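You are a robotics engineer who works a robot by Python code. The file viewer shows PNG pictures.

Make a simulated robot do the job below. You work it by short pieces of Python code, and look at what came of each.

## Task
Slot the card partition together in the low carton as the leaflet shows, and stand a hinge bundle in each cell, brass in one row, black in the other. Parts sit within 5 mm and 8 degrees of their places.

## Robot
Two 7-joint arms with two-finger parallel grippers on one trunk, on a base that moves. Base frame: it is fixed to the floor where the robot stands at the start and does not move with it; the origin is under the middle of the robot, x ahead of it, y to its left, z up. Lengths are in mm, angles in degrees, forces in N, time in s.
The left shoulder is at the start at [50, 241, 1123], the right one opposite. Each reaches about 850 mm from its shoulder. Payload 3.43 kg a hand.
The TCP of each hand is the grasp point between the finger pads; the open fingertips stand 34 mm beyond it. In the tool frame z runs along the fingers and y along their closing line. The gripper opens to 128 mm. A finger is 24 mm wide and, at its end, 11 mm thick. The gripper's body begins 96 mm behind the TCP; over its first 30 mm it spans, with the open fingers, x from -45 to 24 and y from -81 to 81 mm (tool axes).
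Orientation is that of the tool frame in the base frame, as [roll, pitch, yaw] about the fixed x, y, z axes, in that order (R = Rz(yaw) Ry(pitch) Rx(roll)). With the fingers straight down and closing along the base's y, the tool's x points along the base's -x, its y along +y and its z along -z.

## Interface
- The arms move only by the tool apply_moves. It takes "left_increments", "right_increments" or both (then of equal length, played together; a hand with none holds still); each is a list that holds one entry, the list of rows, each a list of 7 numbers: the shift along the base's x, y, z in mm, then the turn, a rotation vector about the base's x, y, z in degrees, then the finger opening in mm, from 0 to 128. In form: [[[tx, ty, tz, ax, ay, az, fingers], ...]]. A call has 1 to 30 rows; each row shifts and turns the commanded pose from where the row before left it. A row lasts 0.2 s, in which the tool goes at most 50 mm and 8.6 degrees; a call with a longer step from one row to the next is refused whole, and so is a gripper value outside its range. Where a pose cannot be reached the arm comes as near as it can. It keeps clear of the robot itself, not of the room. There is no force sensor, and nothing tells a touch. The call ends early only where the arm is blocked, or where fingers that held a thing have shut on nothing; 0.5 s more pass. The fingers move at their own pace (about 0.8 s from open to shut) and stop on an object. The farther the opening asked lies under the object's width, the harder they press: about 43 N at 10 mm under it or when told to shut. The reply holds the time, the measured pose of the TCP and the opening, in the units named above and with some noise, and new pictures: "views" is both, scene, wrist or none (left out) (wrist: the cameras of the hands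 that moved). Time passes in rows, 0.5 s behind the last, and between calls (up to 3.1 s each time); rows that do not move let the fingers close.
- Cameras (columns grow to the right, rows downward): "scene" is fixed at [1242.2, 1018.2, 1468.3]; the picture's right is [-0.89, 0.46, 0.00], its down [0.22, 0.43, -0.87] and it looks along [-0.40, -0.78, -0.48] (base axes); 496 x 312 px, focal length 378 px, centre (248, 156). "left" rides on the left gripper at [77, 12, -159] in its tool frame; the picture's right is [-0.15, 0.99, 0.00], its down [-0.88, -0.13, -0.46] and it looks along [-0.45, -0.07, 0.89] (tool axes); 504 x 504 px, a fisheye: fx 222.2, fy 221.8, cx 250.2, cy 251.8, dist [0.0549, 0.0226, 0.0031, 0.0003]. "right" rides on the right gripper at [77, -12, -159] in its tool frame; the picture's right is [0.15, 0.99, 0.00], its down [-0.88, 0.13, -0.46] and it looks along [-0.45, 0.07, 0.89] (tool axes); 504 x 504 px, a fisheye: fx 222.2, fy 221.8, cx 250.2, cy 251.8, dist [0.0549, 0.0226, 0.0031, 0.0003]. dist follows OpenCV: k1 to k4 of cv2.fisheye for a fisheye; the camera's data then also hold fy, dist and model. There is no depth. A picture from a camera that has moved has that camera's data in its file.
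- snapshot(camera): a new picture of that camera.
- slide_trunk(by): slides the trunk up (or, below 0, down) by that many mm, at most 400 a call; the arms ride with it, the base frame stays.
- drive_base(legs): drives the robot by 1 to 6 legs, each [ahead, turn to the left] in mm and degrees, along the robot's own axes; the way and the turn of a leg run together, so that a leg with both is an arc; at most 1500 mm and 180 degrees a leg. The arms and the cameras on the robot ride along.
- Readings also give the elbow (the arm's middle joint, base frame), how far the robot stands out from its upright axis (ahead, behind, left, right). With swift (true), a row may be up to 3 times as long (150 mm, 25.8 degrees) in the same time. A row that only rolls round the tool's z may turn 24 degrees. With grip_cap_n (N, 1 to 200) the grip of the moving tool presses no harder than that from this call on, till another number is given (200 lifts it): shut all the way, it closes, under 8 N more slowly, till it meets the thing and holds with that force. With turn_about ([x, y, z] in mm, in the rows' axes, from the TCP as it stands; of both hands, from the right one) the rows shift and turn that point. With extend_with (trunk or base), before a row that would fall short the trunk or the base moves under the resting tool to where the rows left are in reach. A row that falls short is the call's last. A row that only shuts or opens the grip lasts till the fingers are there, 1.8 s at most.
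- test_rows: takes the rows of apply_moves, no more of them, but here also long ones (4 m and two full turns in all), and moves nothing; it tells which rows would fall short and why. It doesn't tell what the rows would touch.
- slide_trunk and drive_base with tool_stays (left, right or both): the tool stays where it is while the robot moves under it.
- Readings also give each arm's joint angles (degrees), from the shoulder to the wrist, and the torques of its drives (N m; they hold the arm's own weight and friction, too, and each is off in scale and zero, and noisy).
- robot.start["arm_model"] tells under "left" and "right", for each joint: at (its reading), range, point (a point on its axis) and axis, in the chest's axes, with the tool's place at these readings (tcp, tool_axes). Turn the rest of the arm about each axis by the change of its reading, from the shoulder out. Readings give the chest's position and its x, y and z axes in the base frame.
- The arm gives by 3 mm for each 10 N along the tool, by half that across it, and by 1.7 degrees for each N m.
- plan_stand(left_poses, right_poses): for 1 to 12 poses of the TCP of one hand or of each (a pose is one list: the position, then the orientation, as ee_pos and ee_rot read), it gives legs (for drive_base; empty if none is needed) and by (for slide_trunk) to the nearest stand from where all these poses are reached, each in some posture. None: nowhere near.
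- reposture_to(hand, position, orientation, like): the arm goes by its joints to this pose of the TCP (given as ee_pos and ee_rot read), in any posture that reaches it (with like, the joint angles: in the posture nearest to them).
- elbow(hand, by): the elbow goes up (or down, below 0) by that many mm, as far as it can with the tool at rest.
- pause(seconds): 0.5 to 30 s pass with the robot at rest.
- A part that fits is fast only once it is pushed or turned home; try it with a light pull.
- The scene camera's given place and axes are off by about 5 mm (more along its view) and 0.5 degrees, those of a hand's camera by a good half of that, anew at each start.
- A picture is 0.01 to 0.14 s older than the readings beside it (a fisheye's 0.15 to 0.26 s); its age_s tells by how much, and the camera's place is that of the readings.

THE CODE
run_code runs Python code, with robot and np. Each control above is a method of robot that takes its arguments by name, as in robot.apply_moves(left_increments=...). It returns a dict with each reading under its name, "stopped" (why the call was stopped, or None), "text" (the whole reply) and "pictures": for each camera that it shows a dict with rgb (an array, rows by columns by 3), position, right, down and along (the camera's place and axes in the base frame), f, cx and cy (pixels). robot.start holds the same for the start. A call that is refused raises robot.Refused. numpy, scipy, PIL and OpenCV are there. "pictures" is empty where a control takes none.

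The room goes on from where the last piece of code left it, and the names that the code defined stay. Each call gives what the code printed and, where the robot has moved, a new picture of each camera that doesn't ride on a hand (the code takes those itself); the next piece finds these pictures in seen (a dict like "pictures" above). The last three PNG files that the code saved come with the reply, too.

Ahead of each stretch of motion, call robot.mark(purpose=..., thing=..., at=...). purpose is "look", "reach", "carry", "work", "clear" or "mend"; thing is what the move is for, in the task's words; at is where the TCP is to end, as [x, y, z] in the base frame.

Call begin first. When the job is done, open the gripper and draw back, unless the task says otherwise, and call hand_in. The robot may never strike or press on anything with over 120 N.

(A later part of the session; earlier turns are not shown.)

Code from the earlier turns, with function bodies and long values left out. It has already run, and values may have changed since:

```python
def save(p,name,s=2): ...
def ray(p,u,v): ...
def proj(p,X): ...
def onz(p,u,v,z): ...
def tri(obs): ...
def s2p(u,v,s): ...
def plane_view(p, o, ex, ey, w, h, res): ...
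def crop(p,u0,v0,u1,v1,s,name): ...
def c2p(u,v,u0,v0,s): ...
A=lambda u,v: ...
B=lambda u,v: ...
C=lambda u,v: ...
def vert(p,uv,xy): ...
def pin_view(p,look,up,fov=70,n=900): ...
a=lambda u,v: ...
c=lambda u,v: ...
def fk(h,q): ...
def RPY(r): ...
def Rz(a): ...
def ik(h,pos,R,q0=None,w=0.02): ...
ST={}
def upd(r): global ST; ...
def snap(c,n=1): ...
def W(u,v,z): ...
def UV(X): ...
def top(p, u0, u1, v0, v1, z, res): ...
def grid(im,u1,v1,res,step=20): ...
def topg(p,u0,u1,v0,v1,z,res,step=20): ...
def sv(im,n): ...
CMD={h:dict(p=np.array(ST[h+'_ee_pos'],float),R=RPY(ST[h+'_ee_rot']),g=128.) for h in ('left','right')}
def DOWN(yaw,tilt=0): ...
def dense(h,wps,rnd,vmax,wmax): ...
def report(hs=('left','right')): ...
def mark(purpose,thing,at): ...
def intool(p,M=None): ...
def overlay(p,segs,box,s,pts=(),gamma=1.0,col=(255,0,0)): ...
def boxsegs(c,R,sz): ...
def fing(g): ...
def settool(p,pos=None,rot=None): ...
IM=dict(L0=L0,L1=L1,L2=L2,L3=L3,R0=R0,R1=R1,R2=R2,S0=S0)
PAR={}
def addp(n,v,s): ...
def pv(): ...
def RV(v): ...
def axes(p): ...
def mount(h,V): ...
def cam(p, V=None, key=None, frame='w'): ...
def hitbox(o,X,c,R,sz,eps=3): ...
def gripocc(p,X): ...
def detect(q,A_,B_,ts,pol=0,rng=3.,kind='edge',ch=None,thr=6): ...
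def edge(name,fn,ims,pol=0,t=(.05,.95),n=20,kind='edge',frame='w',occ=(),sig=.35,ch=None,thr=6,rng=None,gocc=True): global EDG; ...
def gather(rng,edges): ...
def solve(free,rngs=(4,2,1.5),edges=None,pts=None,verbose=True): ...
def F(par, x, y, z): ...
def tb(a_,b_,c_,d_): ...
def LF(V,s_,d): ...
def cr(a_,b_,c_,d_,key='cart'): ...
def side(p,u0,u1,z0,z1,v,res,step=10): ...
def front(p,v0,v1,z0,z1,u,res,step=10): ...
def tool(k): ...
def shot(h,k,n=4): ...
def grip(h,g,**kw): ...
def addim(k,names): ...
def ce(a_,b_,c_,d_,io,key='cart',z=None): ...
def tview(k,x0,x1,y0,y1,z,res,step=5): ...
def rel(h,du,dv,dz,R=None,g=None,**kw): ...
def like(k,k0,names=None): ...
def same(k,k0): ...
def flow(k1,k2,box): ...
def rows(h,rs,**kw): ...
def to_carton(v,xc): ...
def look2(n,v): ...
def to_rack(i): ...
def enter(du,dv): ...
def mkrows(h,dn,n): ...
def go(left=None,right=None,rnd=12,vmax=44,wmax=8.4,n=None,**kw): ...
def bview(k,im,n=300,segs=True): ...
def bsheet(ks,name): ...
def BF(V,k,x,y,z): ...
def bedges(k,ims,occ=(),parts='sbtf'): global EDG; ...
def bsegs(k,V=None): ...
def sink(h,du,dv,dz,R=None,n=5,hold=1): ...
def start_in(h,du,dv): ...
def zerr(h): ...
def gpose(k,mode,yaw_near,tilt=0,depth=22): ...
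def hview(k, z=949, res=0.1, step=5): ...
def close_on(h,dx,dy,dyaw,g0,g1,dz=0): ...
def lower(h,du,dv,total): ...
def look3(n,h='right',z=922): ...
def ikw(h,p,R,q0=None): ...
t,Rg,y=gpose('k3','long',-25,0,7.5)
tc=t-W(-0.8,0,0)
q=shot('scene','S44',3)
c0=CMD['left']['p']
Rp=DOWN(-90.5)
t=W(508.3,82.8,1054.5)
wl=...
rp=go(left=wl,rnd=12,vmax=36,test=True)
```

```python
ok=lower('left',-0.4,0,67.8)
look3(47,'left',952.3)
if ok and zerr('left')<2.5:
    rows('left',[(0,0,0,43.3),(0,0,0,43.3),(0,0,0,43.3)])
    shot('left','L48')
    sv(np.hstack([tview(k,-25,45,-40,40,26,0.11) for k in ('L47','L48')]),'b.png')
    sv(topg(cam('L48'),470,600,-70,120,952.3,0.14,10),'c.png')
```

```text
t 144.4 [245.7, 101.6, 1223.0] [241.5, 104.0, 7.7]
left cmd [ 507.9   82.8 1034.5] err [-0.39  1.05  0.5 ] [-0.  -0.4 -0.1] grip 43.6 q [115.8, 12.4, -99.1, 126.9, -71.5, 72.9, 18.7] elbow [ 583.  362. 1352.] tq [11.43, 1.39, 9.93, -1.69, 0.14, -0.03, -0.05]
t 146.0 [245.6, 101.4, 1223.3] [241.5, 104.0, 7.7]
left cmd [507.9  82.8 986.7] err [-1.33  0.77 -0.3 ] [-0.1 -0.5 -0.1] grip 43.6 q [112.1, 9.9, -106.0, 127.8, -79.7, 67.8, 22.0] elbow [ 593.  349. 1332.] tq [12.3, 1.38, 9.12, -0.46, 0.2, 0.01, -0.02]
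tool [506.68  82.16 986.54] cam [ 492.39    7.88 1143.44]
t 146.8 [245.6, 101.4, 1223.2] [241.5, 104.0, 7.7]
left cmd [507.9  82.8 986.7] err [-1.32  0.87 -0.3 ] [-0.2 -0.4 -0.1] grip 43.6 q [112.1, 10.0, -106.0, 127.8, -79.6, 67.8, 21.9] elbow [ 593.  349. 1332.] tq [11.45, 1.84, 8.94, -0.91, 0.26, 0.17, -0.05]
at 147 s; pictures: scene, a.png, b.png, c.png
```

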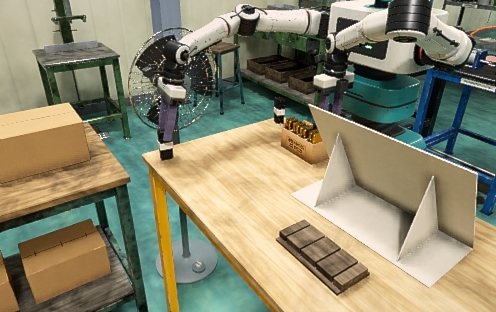

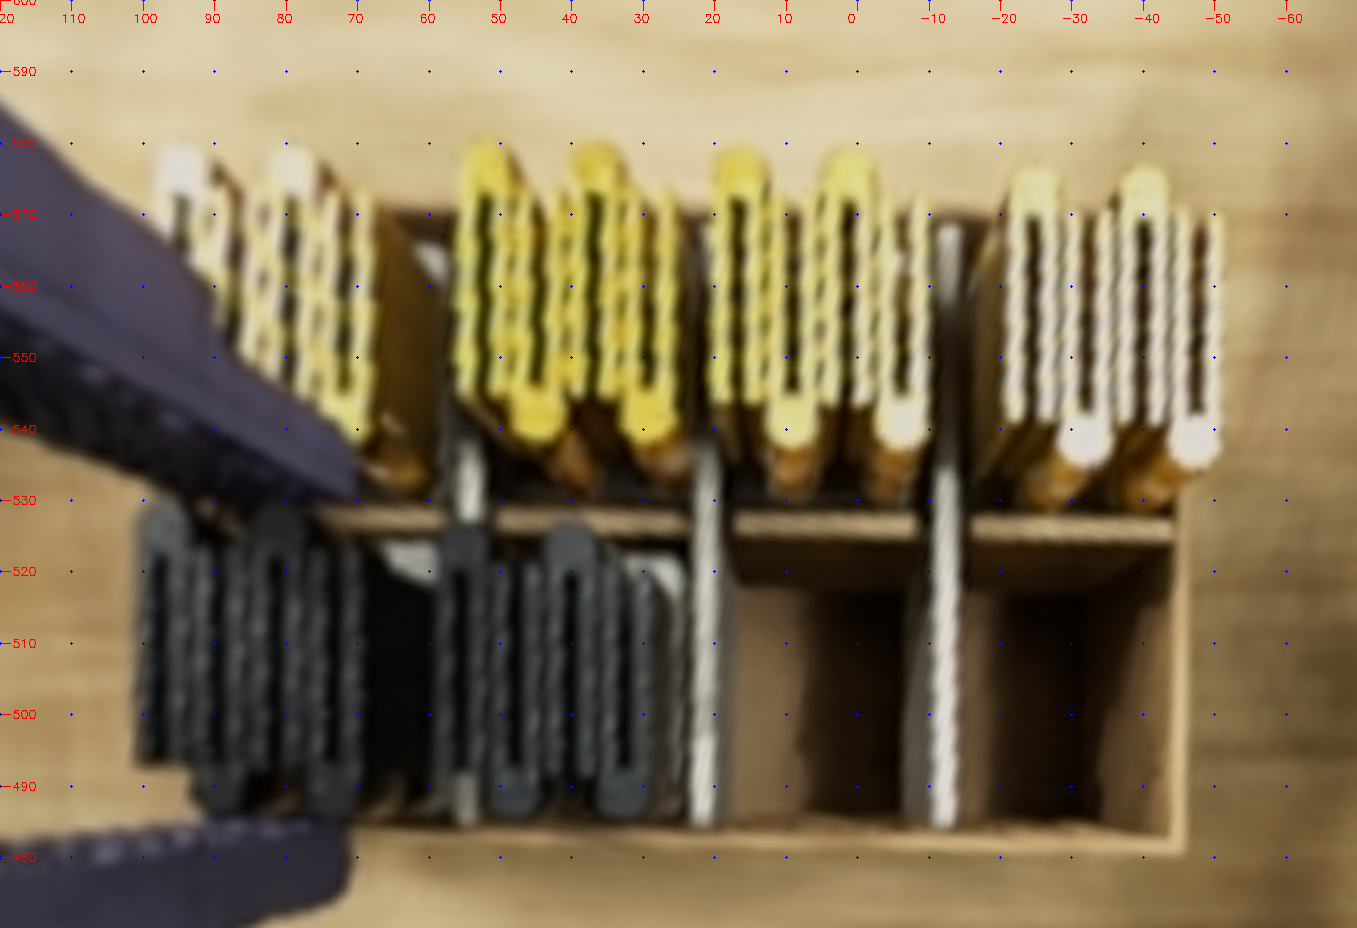

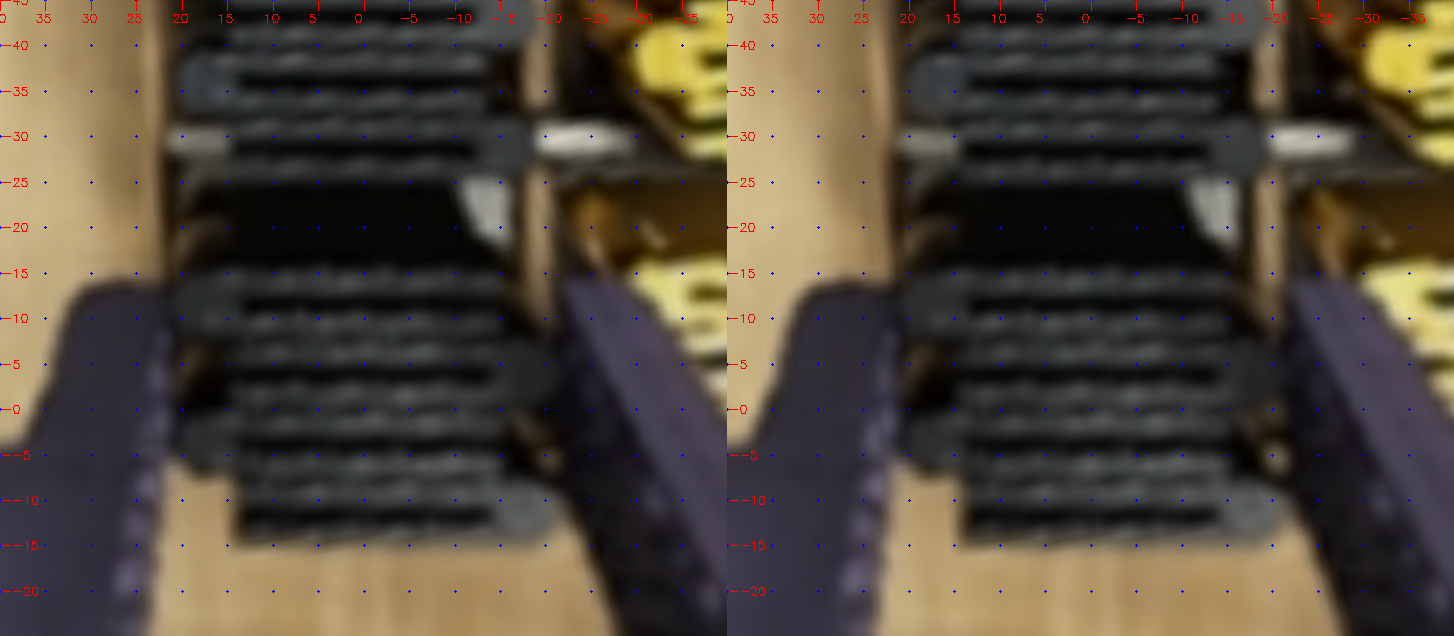

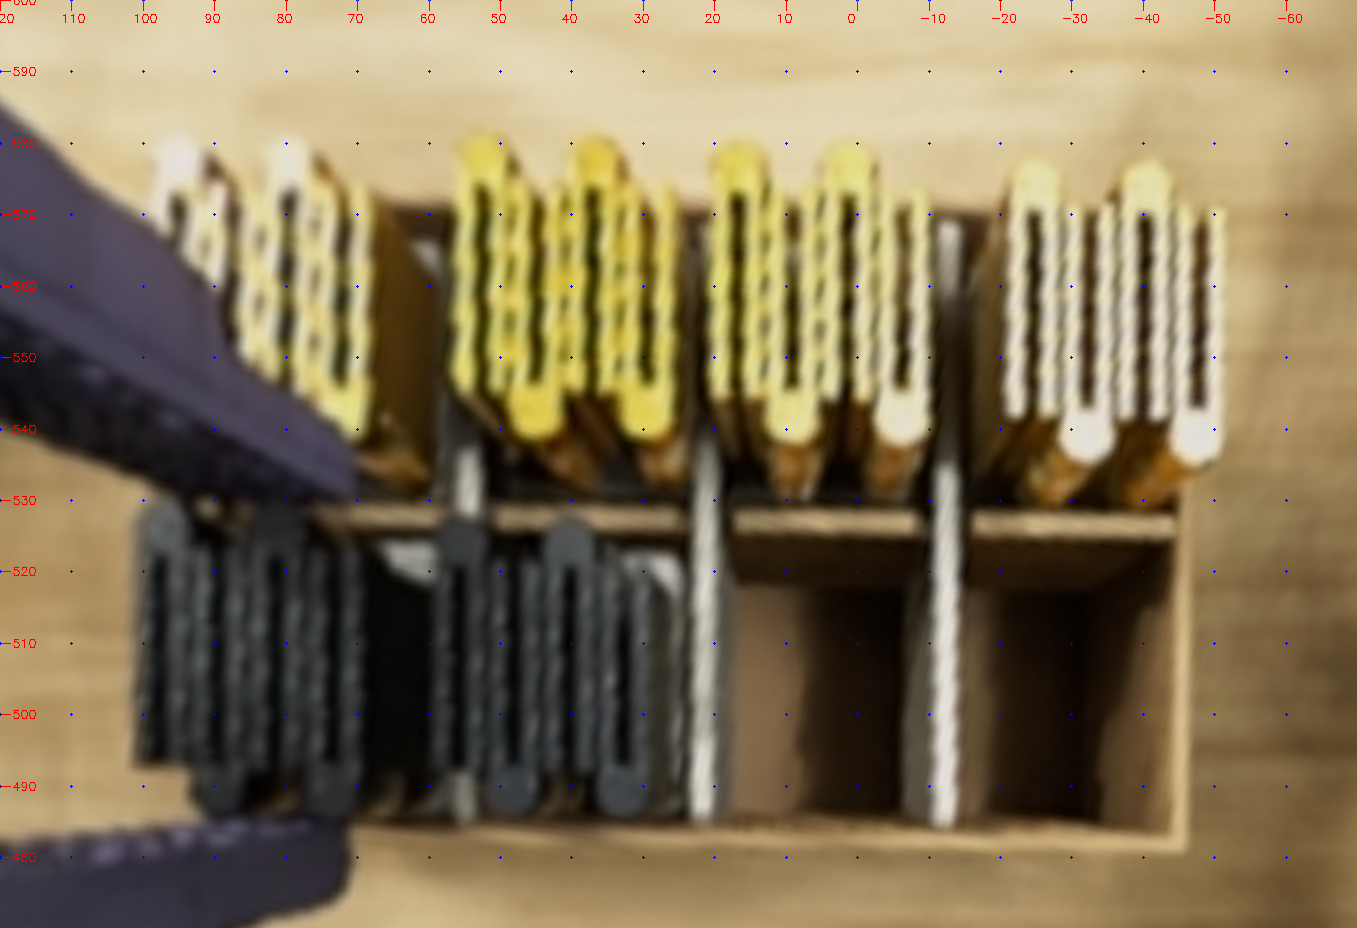

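```python
mark('clear','black hinge bundle',W(560,250,1070))
rows('left',[(0,0,0.7,47),(0,0,0,47),(0,0,0,47)])
look3(49,'left',952.3)
```

```text
t 147.6 [245.3, 101.5, 1223.2] [241.6, 104.0, 7.7]
left cmd [507.9  82.8 987.4] err [-0.95  0.62 -0.8 ] [ 0.2 -0.  -0.2] grip 46.6 q [111.9, 9.8, -105.9, 127.3, -79.1, 68.1, 21.3] elbow [ 593.  346. 1335.] tq [10.12, 1.59, 7.37, -0.31, 0.17, -0.06, -0.08]
tool [508.19  83.17 987.05] cam [ 494.98    7.98 1143.61]
at 148 s; pictures: scene, a.png
```

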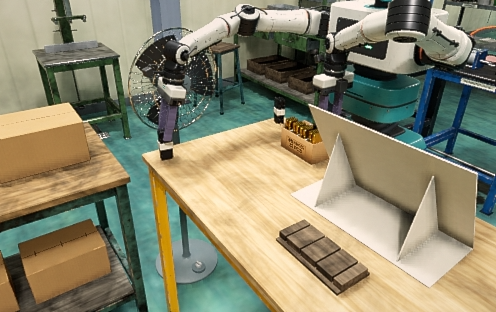

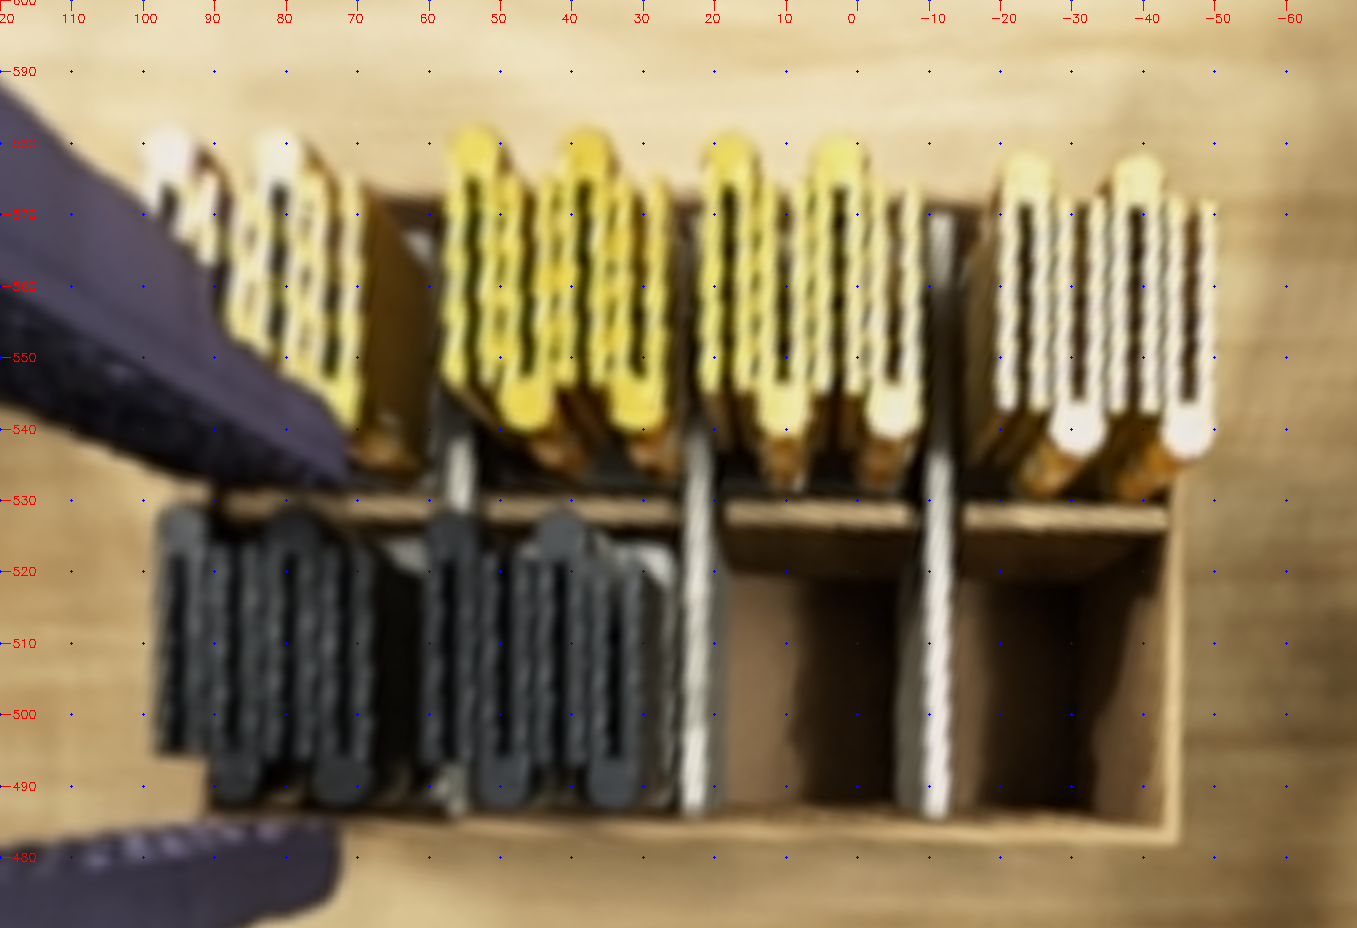

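```python
c0=CMD['left']['p']
wl=[(c0+W(0,0,35),None,50),(c0+W(8,28,70),DOWN(-80),70),(W(565,255,1075),DOWN(-25),100)]
go(left=wl,rnd=10)
mark('reach','black hinge bundle',W(949.4,-194.8,961))
close_on('right',0.5,-1.2,-1.4,42,16,dz=0.5)
assert 29<ST['right_gripper_width']<34
mark('carry','black hinge bundle',W(501,-34.5,964))
c0=CMD['right']['p']
go(right=[(c0+[0,0,40],None,16),(c0+W(-55,12,100),DOWN(-5.5,14)),(W(780,-130,1085),DOWN(-3.5,14))],rnd=10)
def drive(legs):
    s0=ST; r=upd(robot.drive_base(legs=legs)); print(r['robot x, y, heading'],r['chest position'])
    Rd=np.array(r['chest axes']).T@np.array(s0['chest axes']); Rd=Rz(np.degrees(np.arctan2(Rd[1,0],Rd[0,0])))
    for h in CMD: CMD[h]['p']=np.array(r['chest position'])+Rd@(CMD[h]['p']-np.array(s0['chest position'])); CMD[h]['R']=Rd@CMD[h]['R']
    report()
drive([[-90,0]])
c0=CMD['right']['p']; Rp=DOWN(-0.6,14); t=W(501,-34.3,1040.5)
wl=[(W(590,-70,1092),DOWN(-2,14)),(t+W(3,0,52),Rp),(t+W(0,0,36),Rp),(t,Rp)]
rp=go(right=wl,rnd=8,test=True)
for a_ in rp['right'][1]: print(UV(a_[0]).round(1))
```

```text
t 150.1 rows 11 chest [245.4, 101.5, 1222.8]
left cmd [ 565.  255. 1075.] err [-2.27  1.09 -0.1 ] [-0.08 -0.4   0.2 ] grip 100.4 q [128.7, 50.5, -111.2, 133.4, -66.1, 81.2, 51.4] elbow [ 470.  543. 1350.] tq [9.68, -1.77, 7.06, -1.15, -0.05, 0.06, -0.07]
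right cmd [ 949.01 -195.12  962.3 ] err [-0.13 -1.15  1.4 ] [ 0.04  0.3  -0.3 ] grip 31.7 q [97.0, 19.3, -121.0, 40.0, -69.5, 65.0, 26.4] elbow [ 609. -255. 1250.] tq [17.43, 0.4, 3.18, -3.85, -0.13, -0.2, -0.18]
t 153.3 rows 8 chest [245.9, 101.4, 1223.0]
right cmd [ 780. -130. 1085.] err [ 0.53 -0.25 -1.6 ] [-0.2  -0.09 -0.45] grip 31.7 q [127.3, 37.0, -124.4, 98.9, -74.4, 69.4, 57.5] elbow [ 519. -342. 1373.] tq [15.3, -0.19, 7.28, -5.37, -0.53, -0.27, -0.25]
[154.3, 94.7, 7.4] [156.5, 90.1, 1223.4]
left cmd [ 474.89  254.99 1075.4 ] err [-1.13  0.54  0.6 ] [ 0.31 -0.04  0.1 ] grip 100.4 q [128.6, 50.2, -111.2, 133.3, -66.1, 81.3, 51.3] elbow [ 382.  538. 1349.] tq [9.38, -1.77, 7.04, -1.38, 0.06, -0.01, -0.04]
right cmd [ 689.89 -130.01 1085.4 ] err [ 0.49 -2.16 -1.8 ] [-0.19  0.01 -0.45] grip 31.7 q [127.3, 36.9, -124.4, 98.8, -74.3, 69.4, 57.5] elbow [ 430. -341. 1372.] tq [15.74, -0.2, 7.12, -5.53, -0.55, -0.23, -0.22]
8 rows: every row is in reach
[ 671.5 -119.  1086.6]
[ 634.8  -96.9 1089. ]
[ 598.   -74.9 1091.5]
[ 558.9  -57.1 1092.2]
[ 519.3  -40.6 1092.4]
[ 501.1  -34.3 1067.9]
[ 501.   -34.3 1047.7]
[ 501.   -34.3 1040.5]
at 155 s; pictures: scene
```

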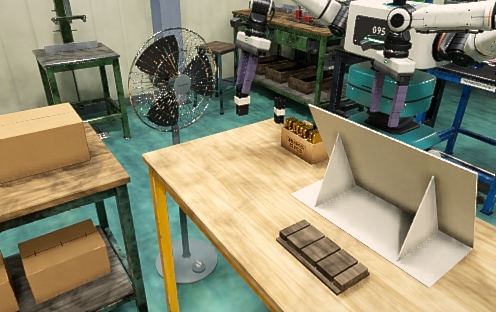

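```python
Rp=DOWN(-0.3,14); t=W(500.8,-33.5,1041)
wl=[(W(590,-70,1092),DOWN(-2,14)),(t+W(3,0,52),Rp),(t+W(0,0,36),Rp),(t,Rp)]
go(right=wl,rnd=8,n=10,hold=2)
look3(50)
sv(side(cam('L50'),460,570,880,1040,-34.3+15,0.15),'b.png')
sv(hview('R50',tool('R50')[0][2]-13.5),'c.png')
```

```text
t 157.4 rows 12 chest [156.6, 89.3, 1221.8]
right cmd [ 500.8  -33.5 1041. ] err [ 0.86 -1.55 -3.1 ] [-0.  -0.1 -0.5] grip 31.7 q [134.2, 27.5, -121.1, 135.7, -81.2, 60.8, 99.6] elbow [ 427. -298. 1414.] tq [10.58, 2.34, 5.25, -5.08, -0.6, 0.25, -0.23]
tool [ 500.96  -34.19 1038.36] cam [ 532.95  -21.67 1206.14]
R50 tool [ 500.96  -34.19 1038.36] depth 19.5 up= [ 1.   -0.01  0.  ] left= [0.01 1.   0.  ]
at 157 s; pictures: scene, a.png, b.png, c.png
```

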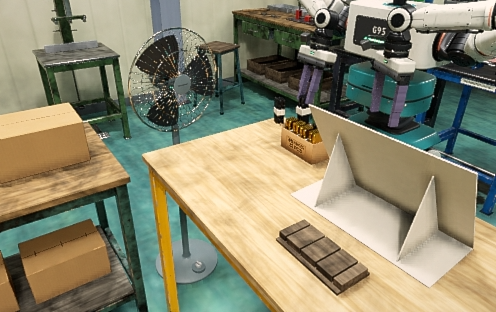

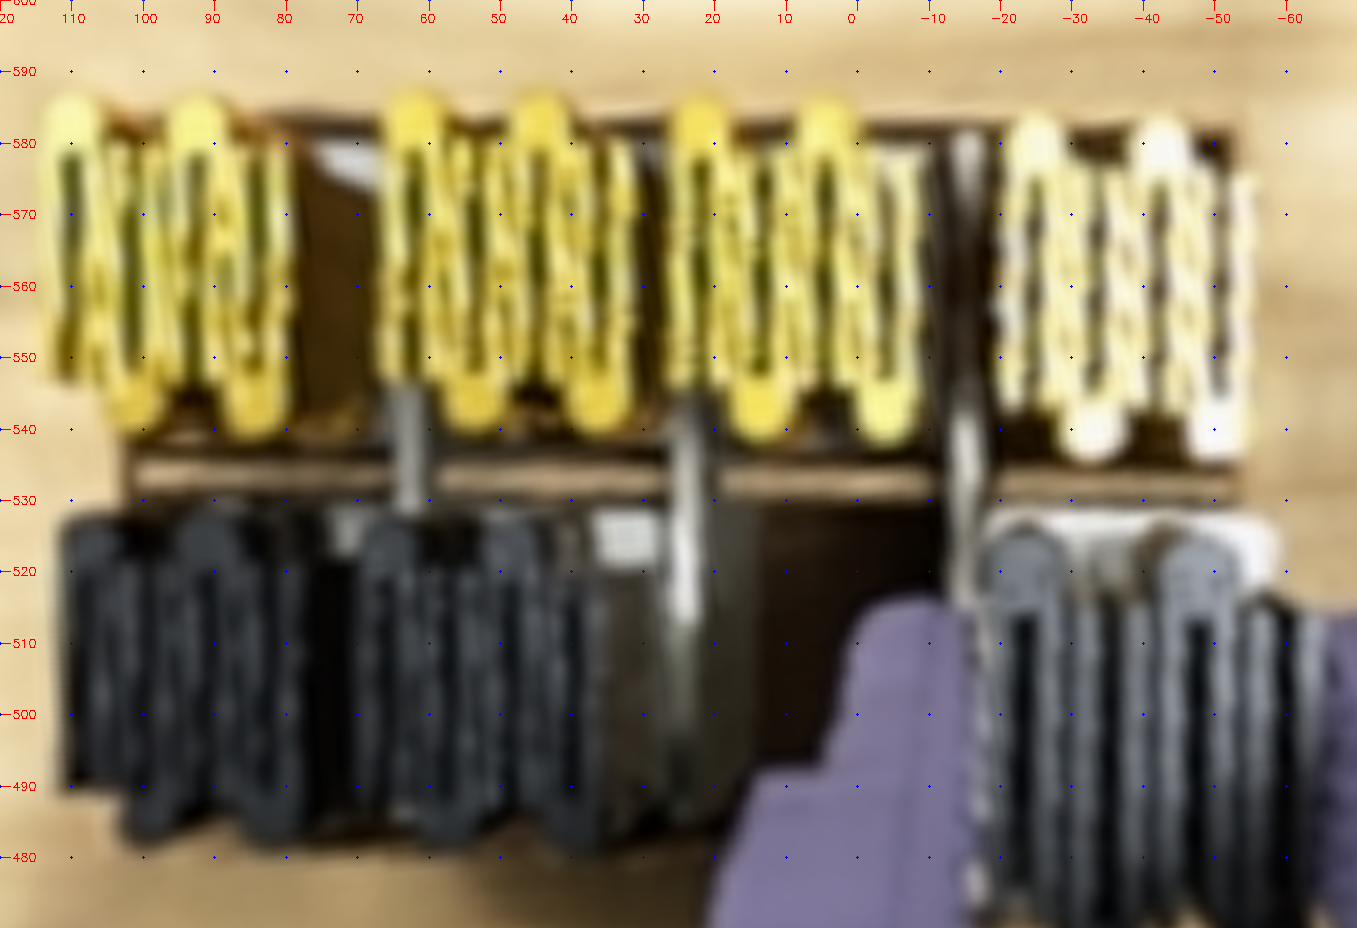

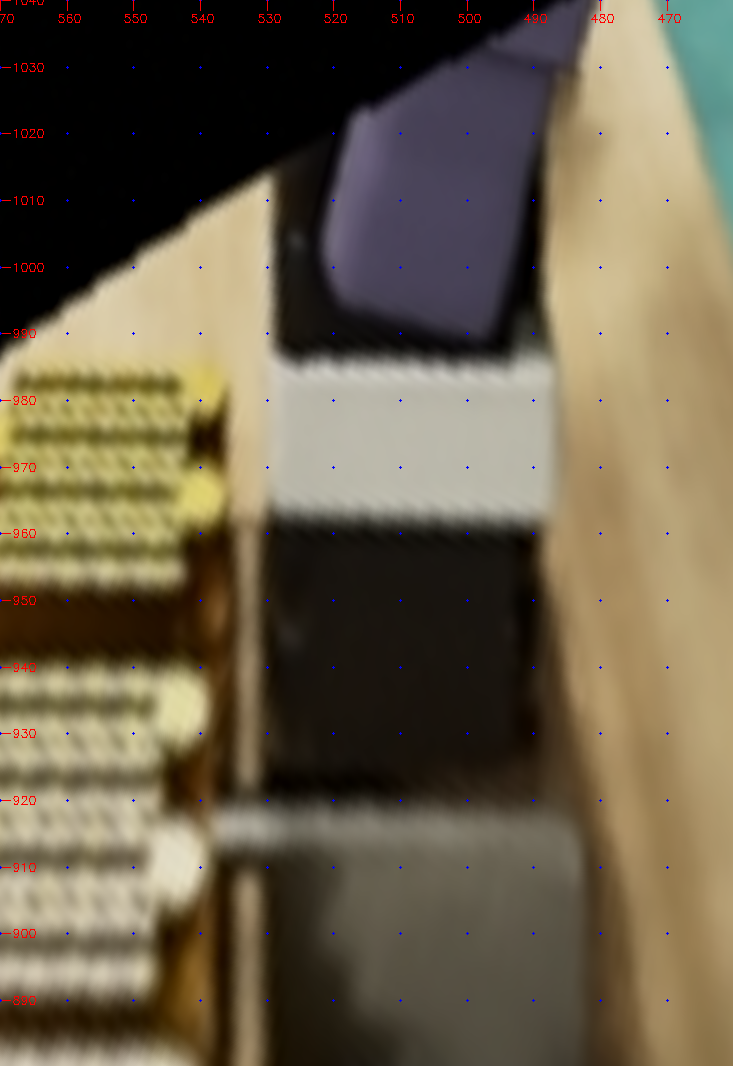

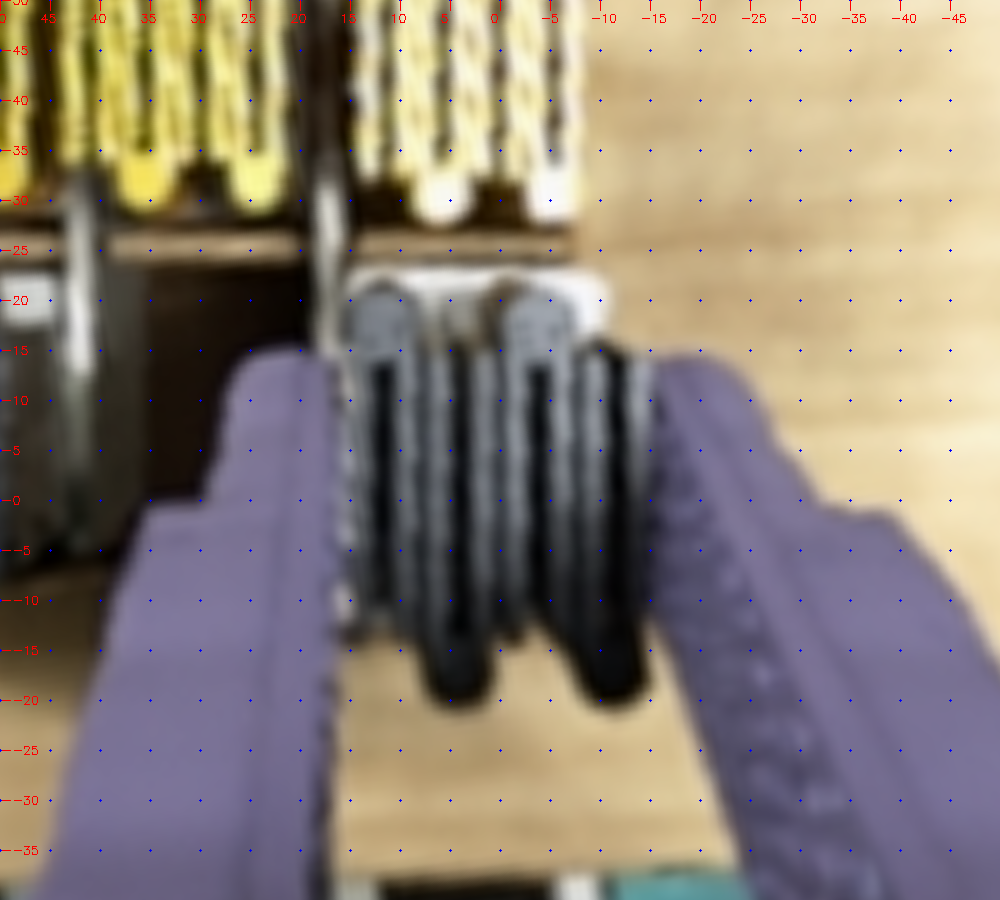

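```python
def start_in(h,du,dv):
    g=CMD[h]['g']; rows(h,[(du*.85,dv*.85,-0.3,g),(du*.15,dv*.15,-1.7,g),(0,0,-4,g),(0,0,-7,g),(0,0,-7,g)])
lower('right',-1.1,-0.2,75.0)
look3(51,z=952.3)
sv(side(cam('L51'),460,570,880,1040,-34.3+15,0.15),'b.png')
```

```text
t 158.8 [156.7, 89.4, 1221.8] [154.0, 94.7, 7.4]
right cmd [ 499.7  -33.7 1021. ] err [ 1.94 -2.36 -2.7 ] [-0.  -0.1 -0.5] grip 31.7 q [131.8, 26.2, -123.1, 136.3, -85.8, 59.1, 102.8] elbow [ 438. -291. 1405.] tq [10.53, 1.4, 5.41, -3.98, -0.55, 0.21, -0.15]
t 160.7 [155.2, 89.9, 1223.8] [154.0, 94.6, 7.4]
right cmd [499.7 -33.7 966. ] err [ 0.32 -2.35  0.3 ] [-0.2  -0.4  -0.55] grip 31.7 q [124.8, 21.7, -129.0, 136.4, -99.0, 55.4, 111.9] elbow [ 468. -272. 1380.] tq [8.49, 1.75, 3.98, -1.91, -0.15, -0.29, -0.23]
tool [499.84 -35.4  966.48] cam [ 531.23  -22.44 1134.35]
at 161 s; pictures: scene, a.png, b.png
```

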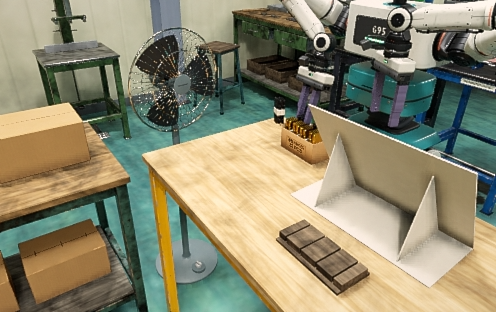

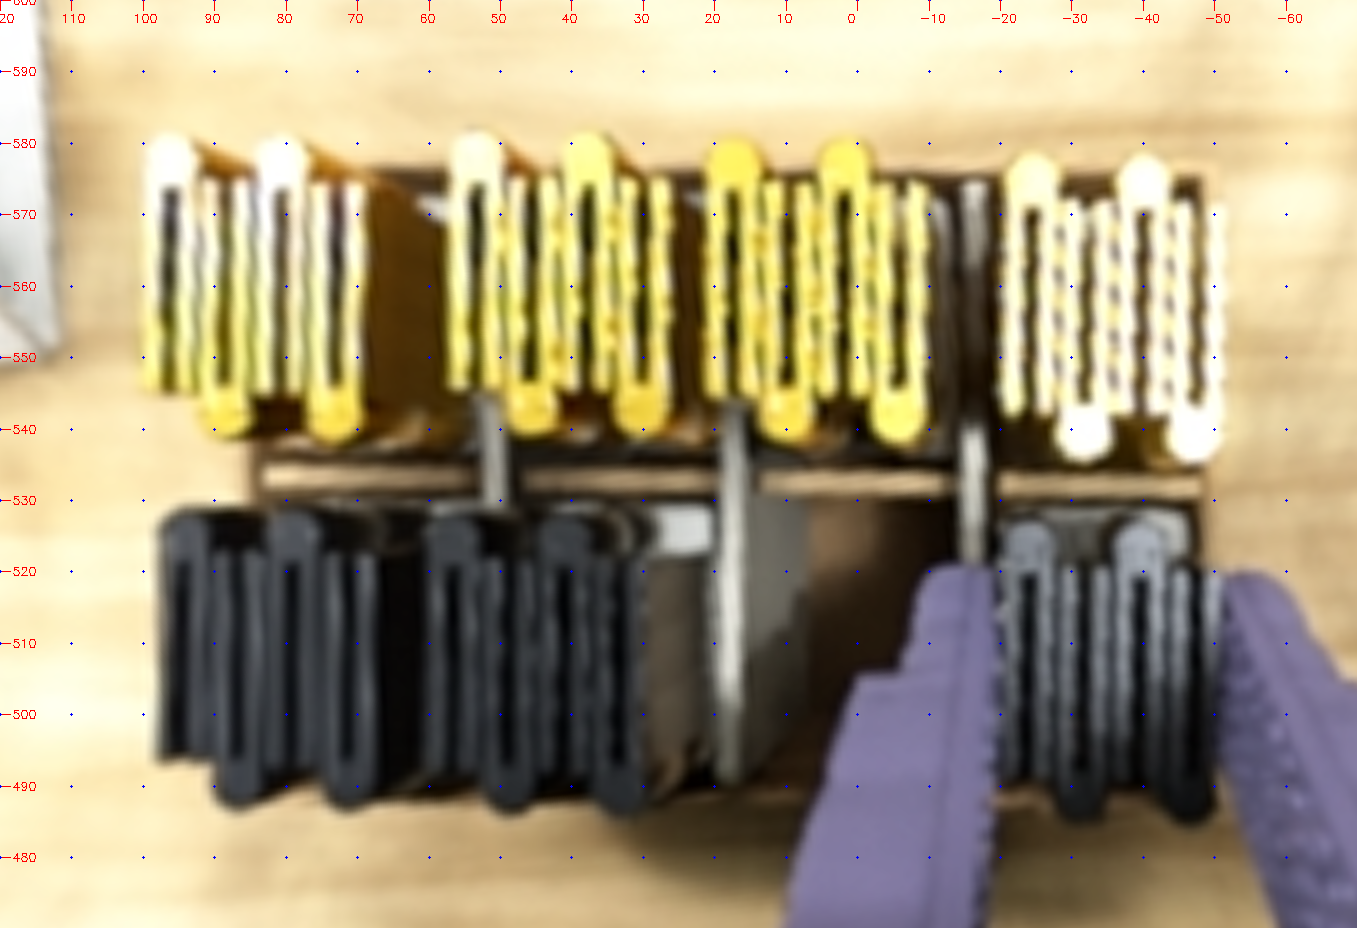

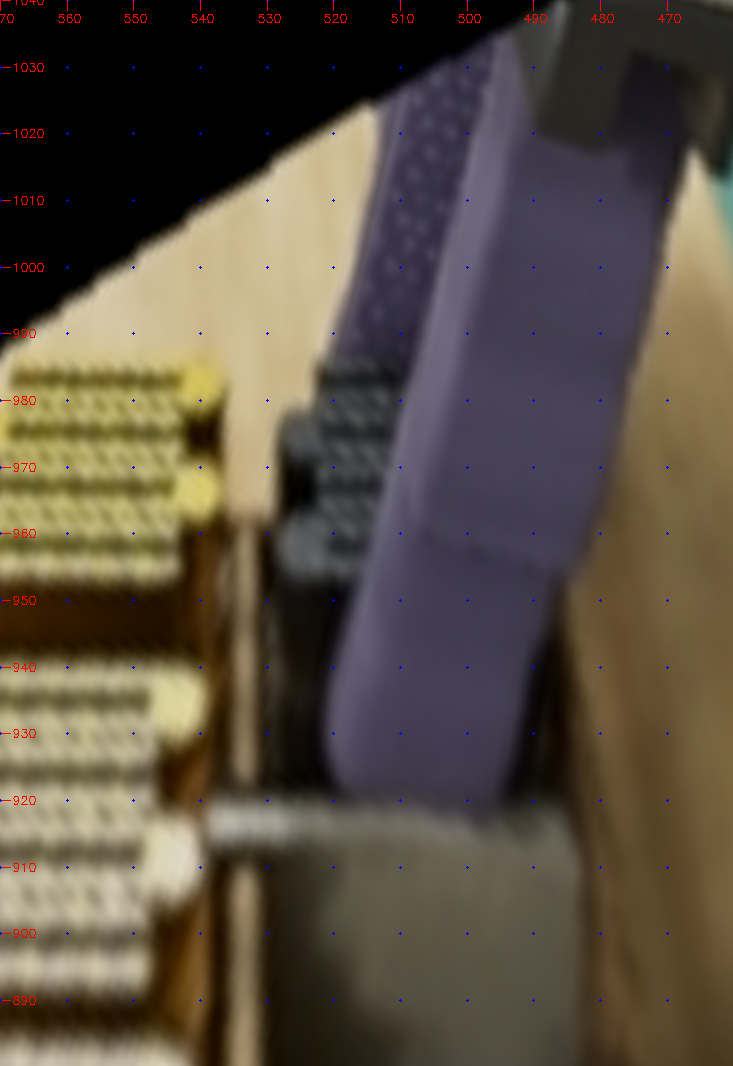

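```python
mark('clear','black hinge bundle',W(500,-35,1020))
grip('right',42)
c0=CMD['right']['p']; t,Rg,y=gpose('k4','long',-21,0,7); tc=t-W(0,-1.2,0); print(UV(t),y)
wr=[(c0+[0,0,50],None,44),(c0+W(-5,-25,74),DOWN(-3,12),52),(tc+W(4,20,66),DOWN(y+1,0.5),64),(tc+W(0,0,46),Rg),(tc,Rg,64)]
go(right=wr,rnd=10,test=True)
mark('reach','black hinge bundle',t)
go(right=wr,rnd=10,hold=2)
shot('left','L52'); shot('right','R52')
sv(hview('R52'),'b.png')
sv(topg(cam('L52'),475,600,-70,120,952.3,0.15,10),'a.png')
```

```text
t 161.5
right cmd [499.7 -33.7 966. ] err [-0.38 -2.37 -2.2 ] [-0.2  -0.4  -0.55] grip 41.7 q [124.5, 21.6, -129.2, 136.3, -99.4, 55.4, 112.2] elbow [ 467. -267. 1376.] tq [9.63, 1.66, 3.86, -1.93, -0.37, 0.24, -0.16]
[ 461.65 -221.65  976.  ] -20.98713776813497
9 rows: every row is in reach
t 163.8 rows 11 chest [155.6, 91.3, 1223.2]
right cmd [ 461.65 -220.45  976.  ] err [ 0.46 -2.42 -1.2 ] [ 0.04  0.09 -0.31] grip 64.6 q [119.5, 78.2, -124.3, 139.1, -90.2, 82.1, 80.8] elbow [ 295. -468. 1252.] tq [6.25, -2.23, 4.53, -0.77, -0.19, 0.12, -0.15]
R52 tool [ 462.17 -222.79  974.28] depth 8.7 up= [ 0.93 -0.36  0.  ] left= [0.36 0.93 0.  ]
at 164 s; pictures: scene, b.png, a.png
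```

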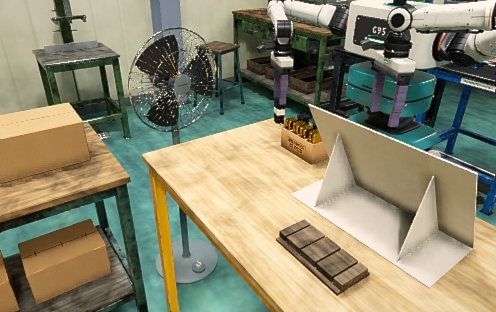

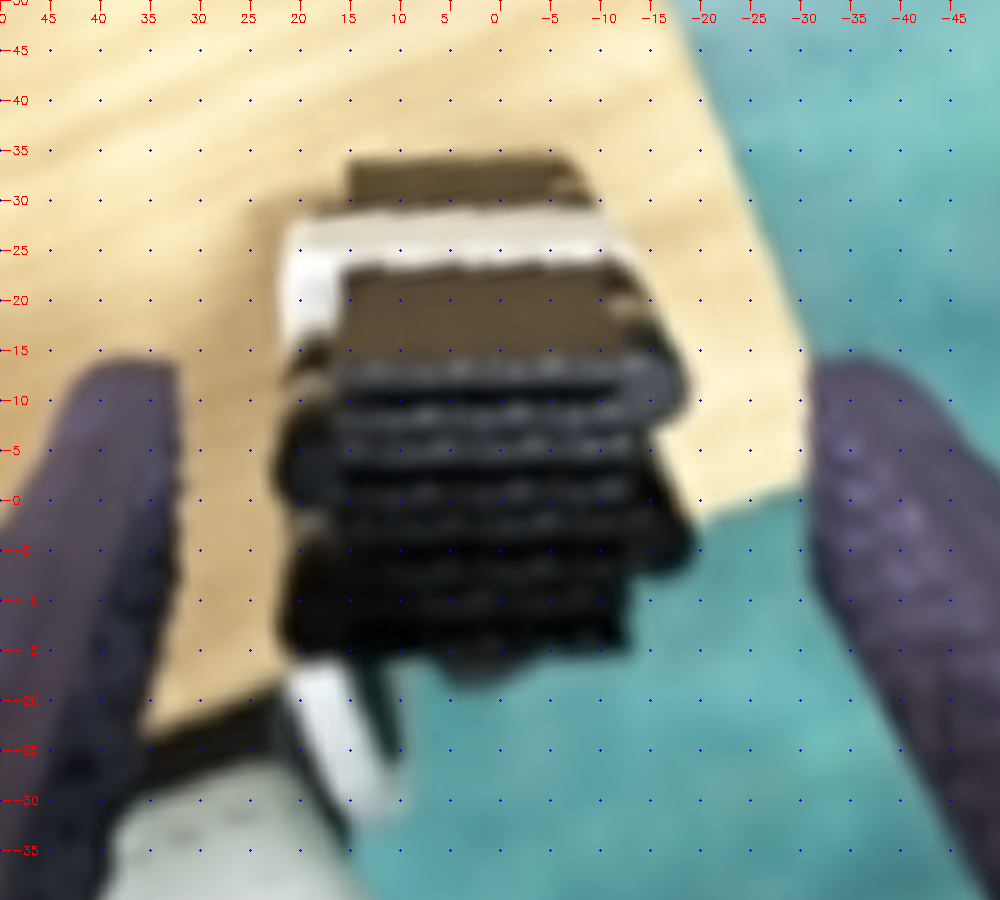

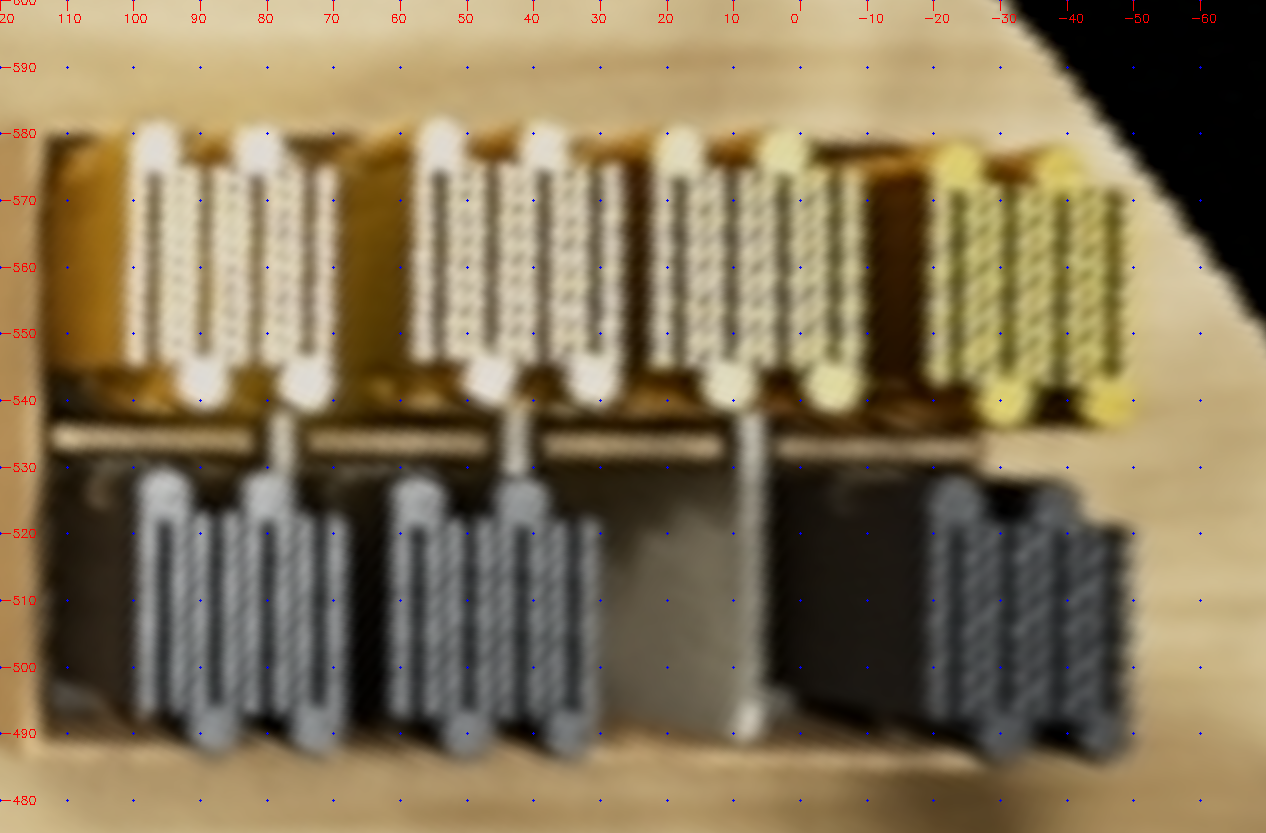

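```python
print(UV(CMD['right']['p']), CMD['right']['g'])
print({k:(v if k!='text' else '') for k,v in ST.items() if k not in ('pictures','arm_model')})
```

```text
[ 461.65 -220.45  976.  ] 64.0
{'stopped': None, 'text': '', 'time': 163.8, 'left_ee_pos': [437.5, 312.2, 1076.6], 'left_ee_rot': [-179.7, 0.0, -17.7], 'left_gripper_width': 100.4, 'left_joint angles': [128.6, 50.2, -111.2, 133.3, -66.1, 81.3, 51.3], 'left_joint torques': [9.38, -2.09, 6.77, -1.25, 0.08, 0.02, -0.08], 'left_elbow': [311.3, 582.1, 1349.1], 'right_ee_pos': [486.4, -163.2, 974.8], 'right_ee_rot': [-180.0, 0.1, -14.1], 'right_gripper_width': 64.6, 'right_joint angles': [119.5, 78.2, -124.3, 139.1, -90.2, 82.1, 80.8], 'right_joint torques': [6.25, -2.23, 4.53, -0.77, -0.19, 0.12, -0.15], 'right_elbow': [351.4, -427.3, 1251.5], "right joints allow a turn about the tool's z of": [90.0, -250.0], 'trunk travel left (down, up)': [-394.0, 7.0], 'robot x, y, heading': [154.0, 94.7, 7.4], 'stands out': [397.0, 280.0, 534.0, 606.0], 'chest position': [155.6, 91.3, 1223.2], 'chest axes': [[0.9913, 0.1317, 0.0001], [-0.1317, 0.9913, 0.0], [-0.0001, 0.0, 1.0]]}
at 164 s; pictures: none, as the robot has not moved
```

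```python
mark('reach','black hinge bundle',W(461.65,-219,977))
close_on('right',-0.6,1.5,0.7,54,28,dz=1)
print(ST['right_gripper_width'], UV(ST['right_ee_pos']))
p0=CMD['right']['p'].copy(); R0=CMD['right']['R'].copy()
shot('right','R53g'); save(IM['R53g'],'b.png')
```

```text
right cmd [ 461.62 -218.84  977.  ] err [-0.02 -3.27 -1.3 ] [ 0.   -0.   -0.51] grip 43.5 q [119.5, 77.8, -124.1, 139.2, -90.0, 82.0, 80.8] elbow [ 297. -469. 1253.] tq [6.25, -2.49, 4.56, -1.32, -0.16, -0.18, -0.15]
43.5 [ 461.6  -222.11  975.7 ]
at 165 s; pictures: scene, b.png
```

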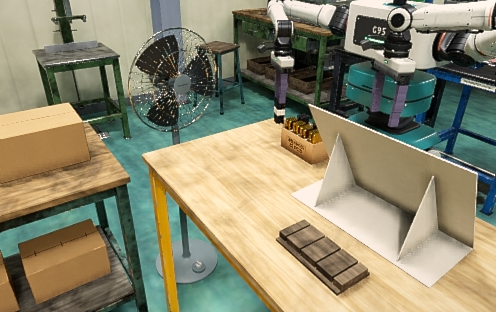

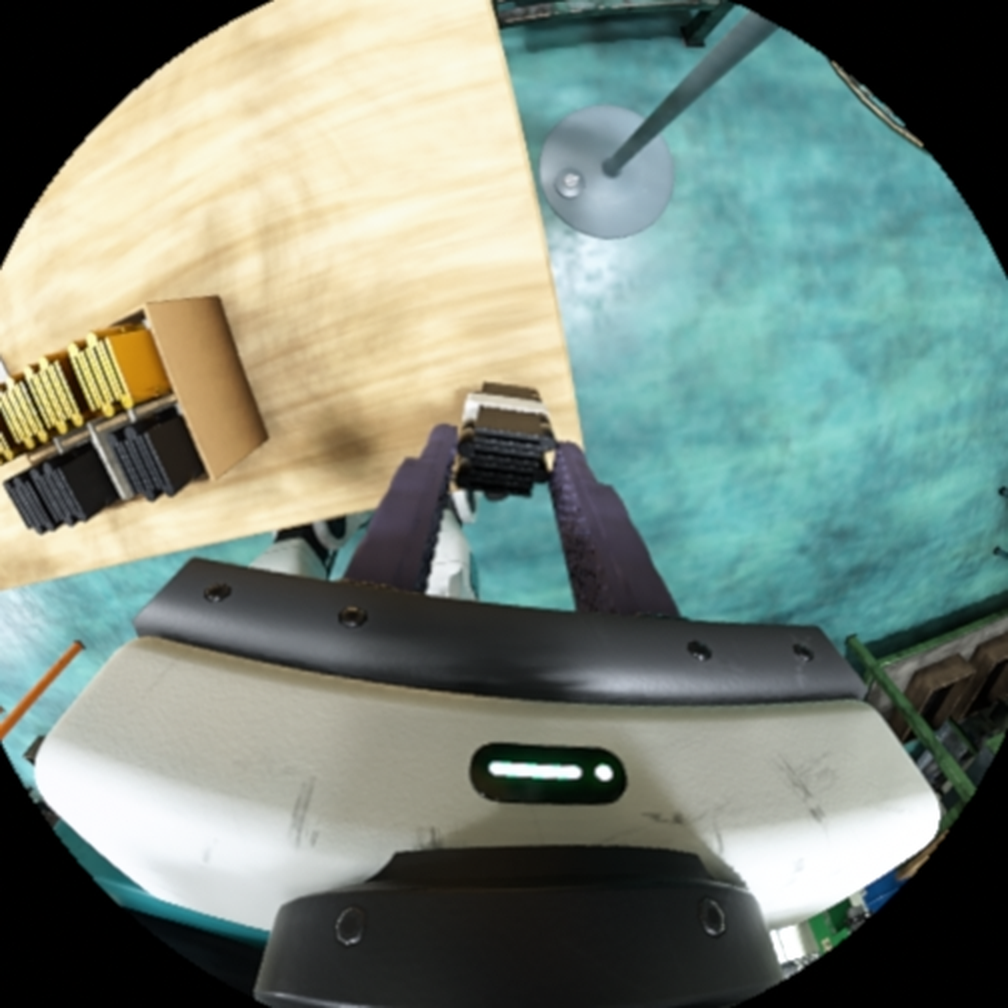

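```python
t=W(507,6,1057)
wps=[(p0+W(0,0,55),R0,28),(W(478,-160,1106),DOWN(20),28),(t+W(0,-6,52),DOWN(89.5),28),(t+W(0,0,36),DOWN(89.5),28),(t,DOWN(89.5),28)]
rp=go(right=wps,vmax=36,test=True)
for p,R,g in rp['right'][1]:
    print(np.round(UV(p),1), round(np.degrees(np.arctan2(R[1,0],R[0,0]))-7.2,1))
```

```text
19 rows: every row is in reach
[ 461.6 -218.8  994.2] -20.3
[ 462.2 -216.8 1028.5] -20.3
[ 464.5 -208.4 1044.7] -13.4
[ 467.7 -197.1 1059.4] -5.4
[ 470.9 -185.3 1074.1] 2.6
[ 474.2 -173.6 1088.8] 10.7
[ 477.8 -159.4 1101.9] 18.7
[ 480.9 -144.  1106. ] 26.7
[ 484.2 -126.  1106.6] 34.8
[ 487.5 -107.5 1107. ] 42.8
[ 490.9  -89.  1107.3] 50.8
[ 494.2  -70.5 1107.7] 58.9
[ 497.6  -52.  1108. ] 66.9
[ 500.9  -33.5 1108.4] 74.9
[ 503.8  -17.6 1108.4] 83.0
[ 505.9   -4.6 1105.5] 89.5
[ 507.     5.8 1079. ] 89.5
[ 507.     6.  1062.7] 89.5
[ 507.    6. 1057.] 89.5
at 165 s; pictures: scene
```

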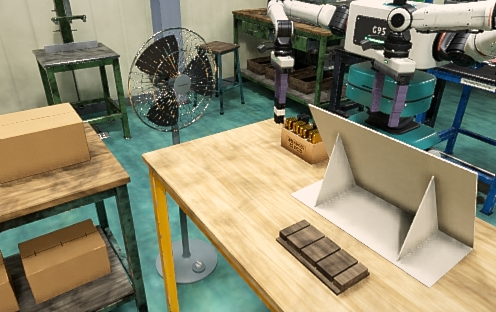

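```python
mark('carry','black hinge bundle',W(507,4.6,987))
wps=[(p0+W(0,0,55),R0,28),(W(478,-160,1108),DOWN(20),28),(t+W(-1,-14,56),DOWN(87),28),(t+W(0,0,52),DOWN(89.5),28),(t,DOWN(89.5),28)]
rp=go(right=wps,vmax=32,rnd=10,test=True)
for p,R,g in rp['right'][1][-7:]:
    print(np.round(UV(p),1), round(np.degrees(np.arctan2(R[1,0],R[0,0]))-7.2,1))
go(right=wps,vmax=32,rnd=10,hold=2)
k,o=look3(53)
save(IM[k],'b.png'); save(IM[o],'c.png')
```

```text
19 rows: every row is in reach
[ 498.2  -50.6 1111.6] 68.2
[ 501.6  -31.8 1112.2] 76.5
[ 503.9  -18.8 1112.5] 84.8
[ 506.8    3.6 1104.1] 89.3
[ 507.     6.  1077.1] 89.5
[ 507.     6.  1062.3] 89.5
[ 507.    6. 1057.] 89.5
t 169.4 rows 21 chest [156.0, 91.3, 1223.4]
right cmd [ 507.    6. 1057.] err [ 0.16 -1.53 -0.5 ] [-0.  -0.3 -0.5] grip 43.5 q [112.6, 27.3, -99.4, 118.9, -71.9, 81.6, -0.1] elbow [ 481. -294. 1327.] tq [12.25, 2.38, 6.65, -4.09, -0.18, 0.0, -0.23]
tool [ 506.67    4.75 1056.39] cam [ 494.42   76.71 1211.32]
at 169 s; pictures: scene, a.png, b.png, c.png
```

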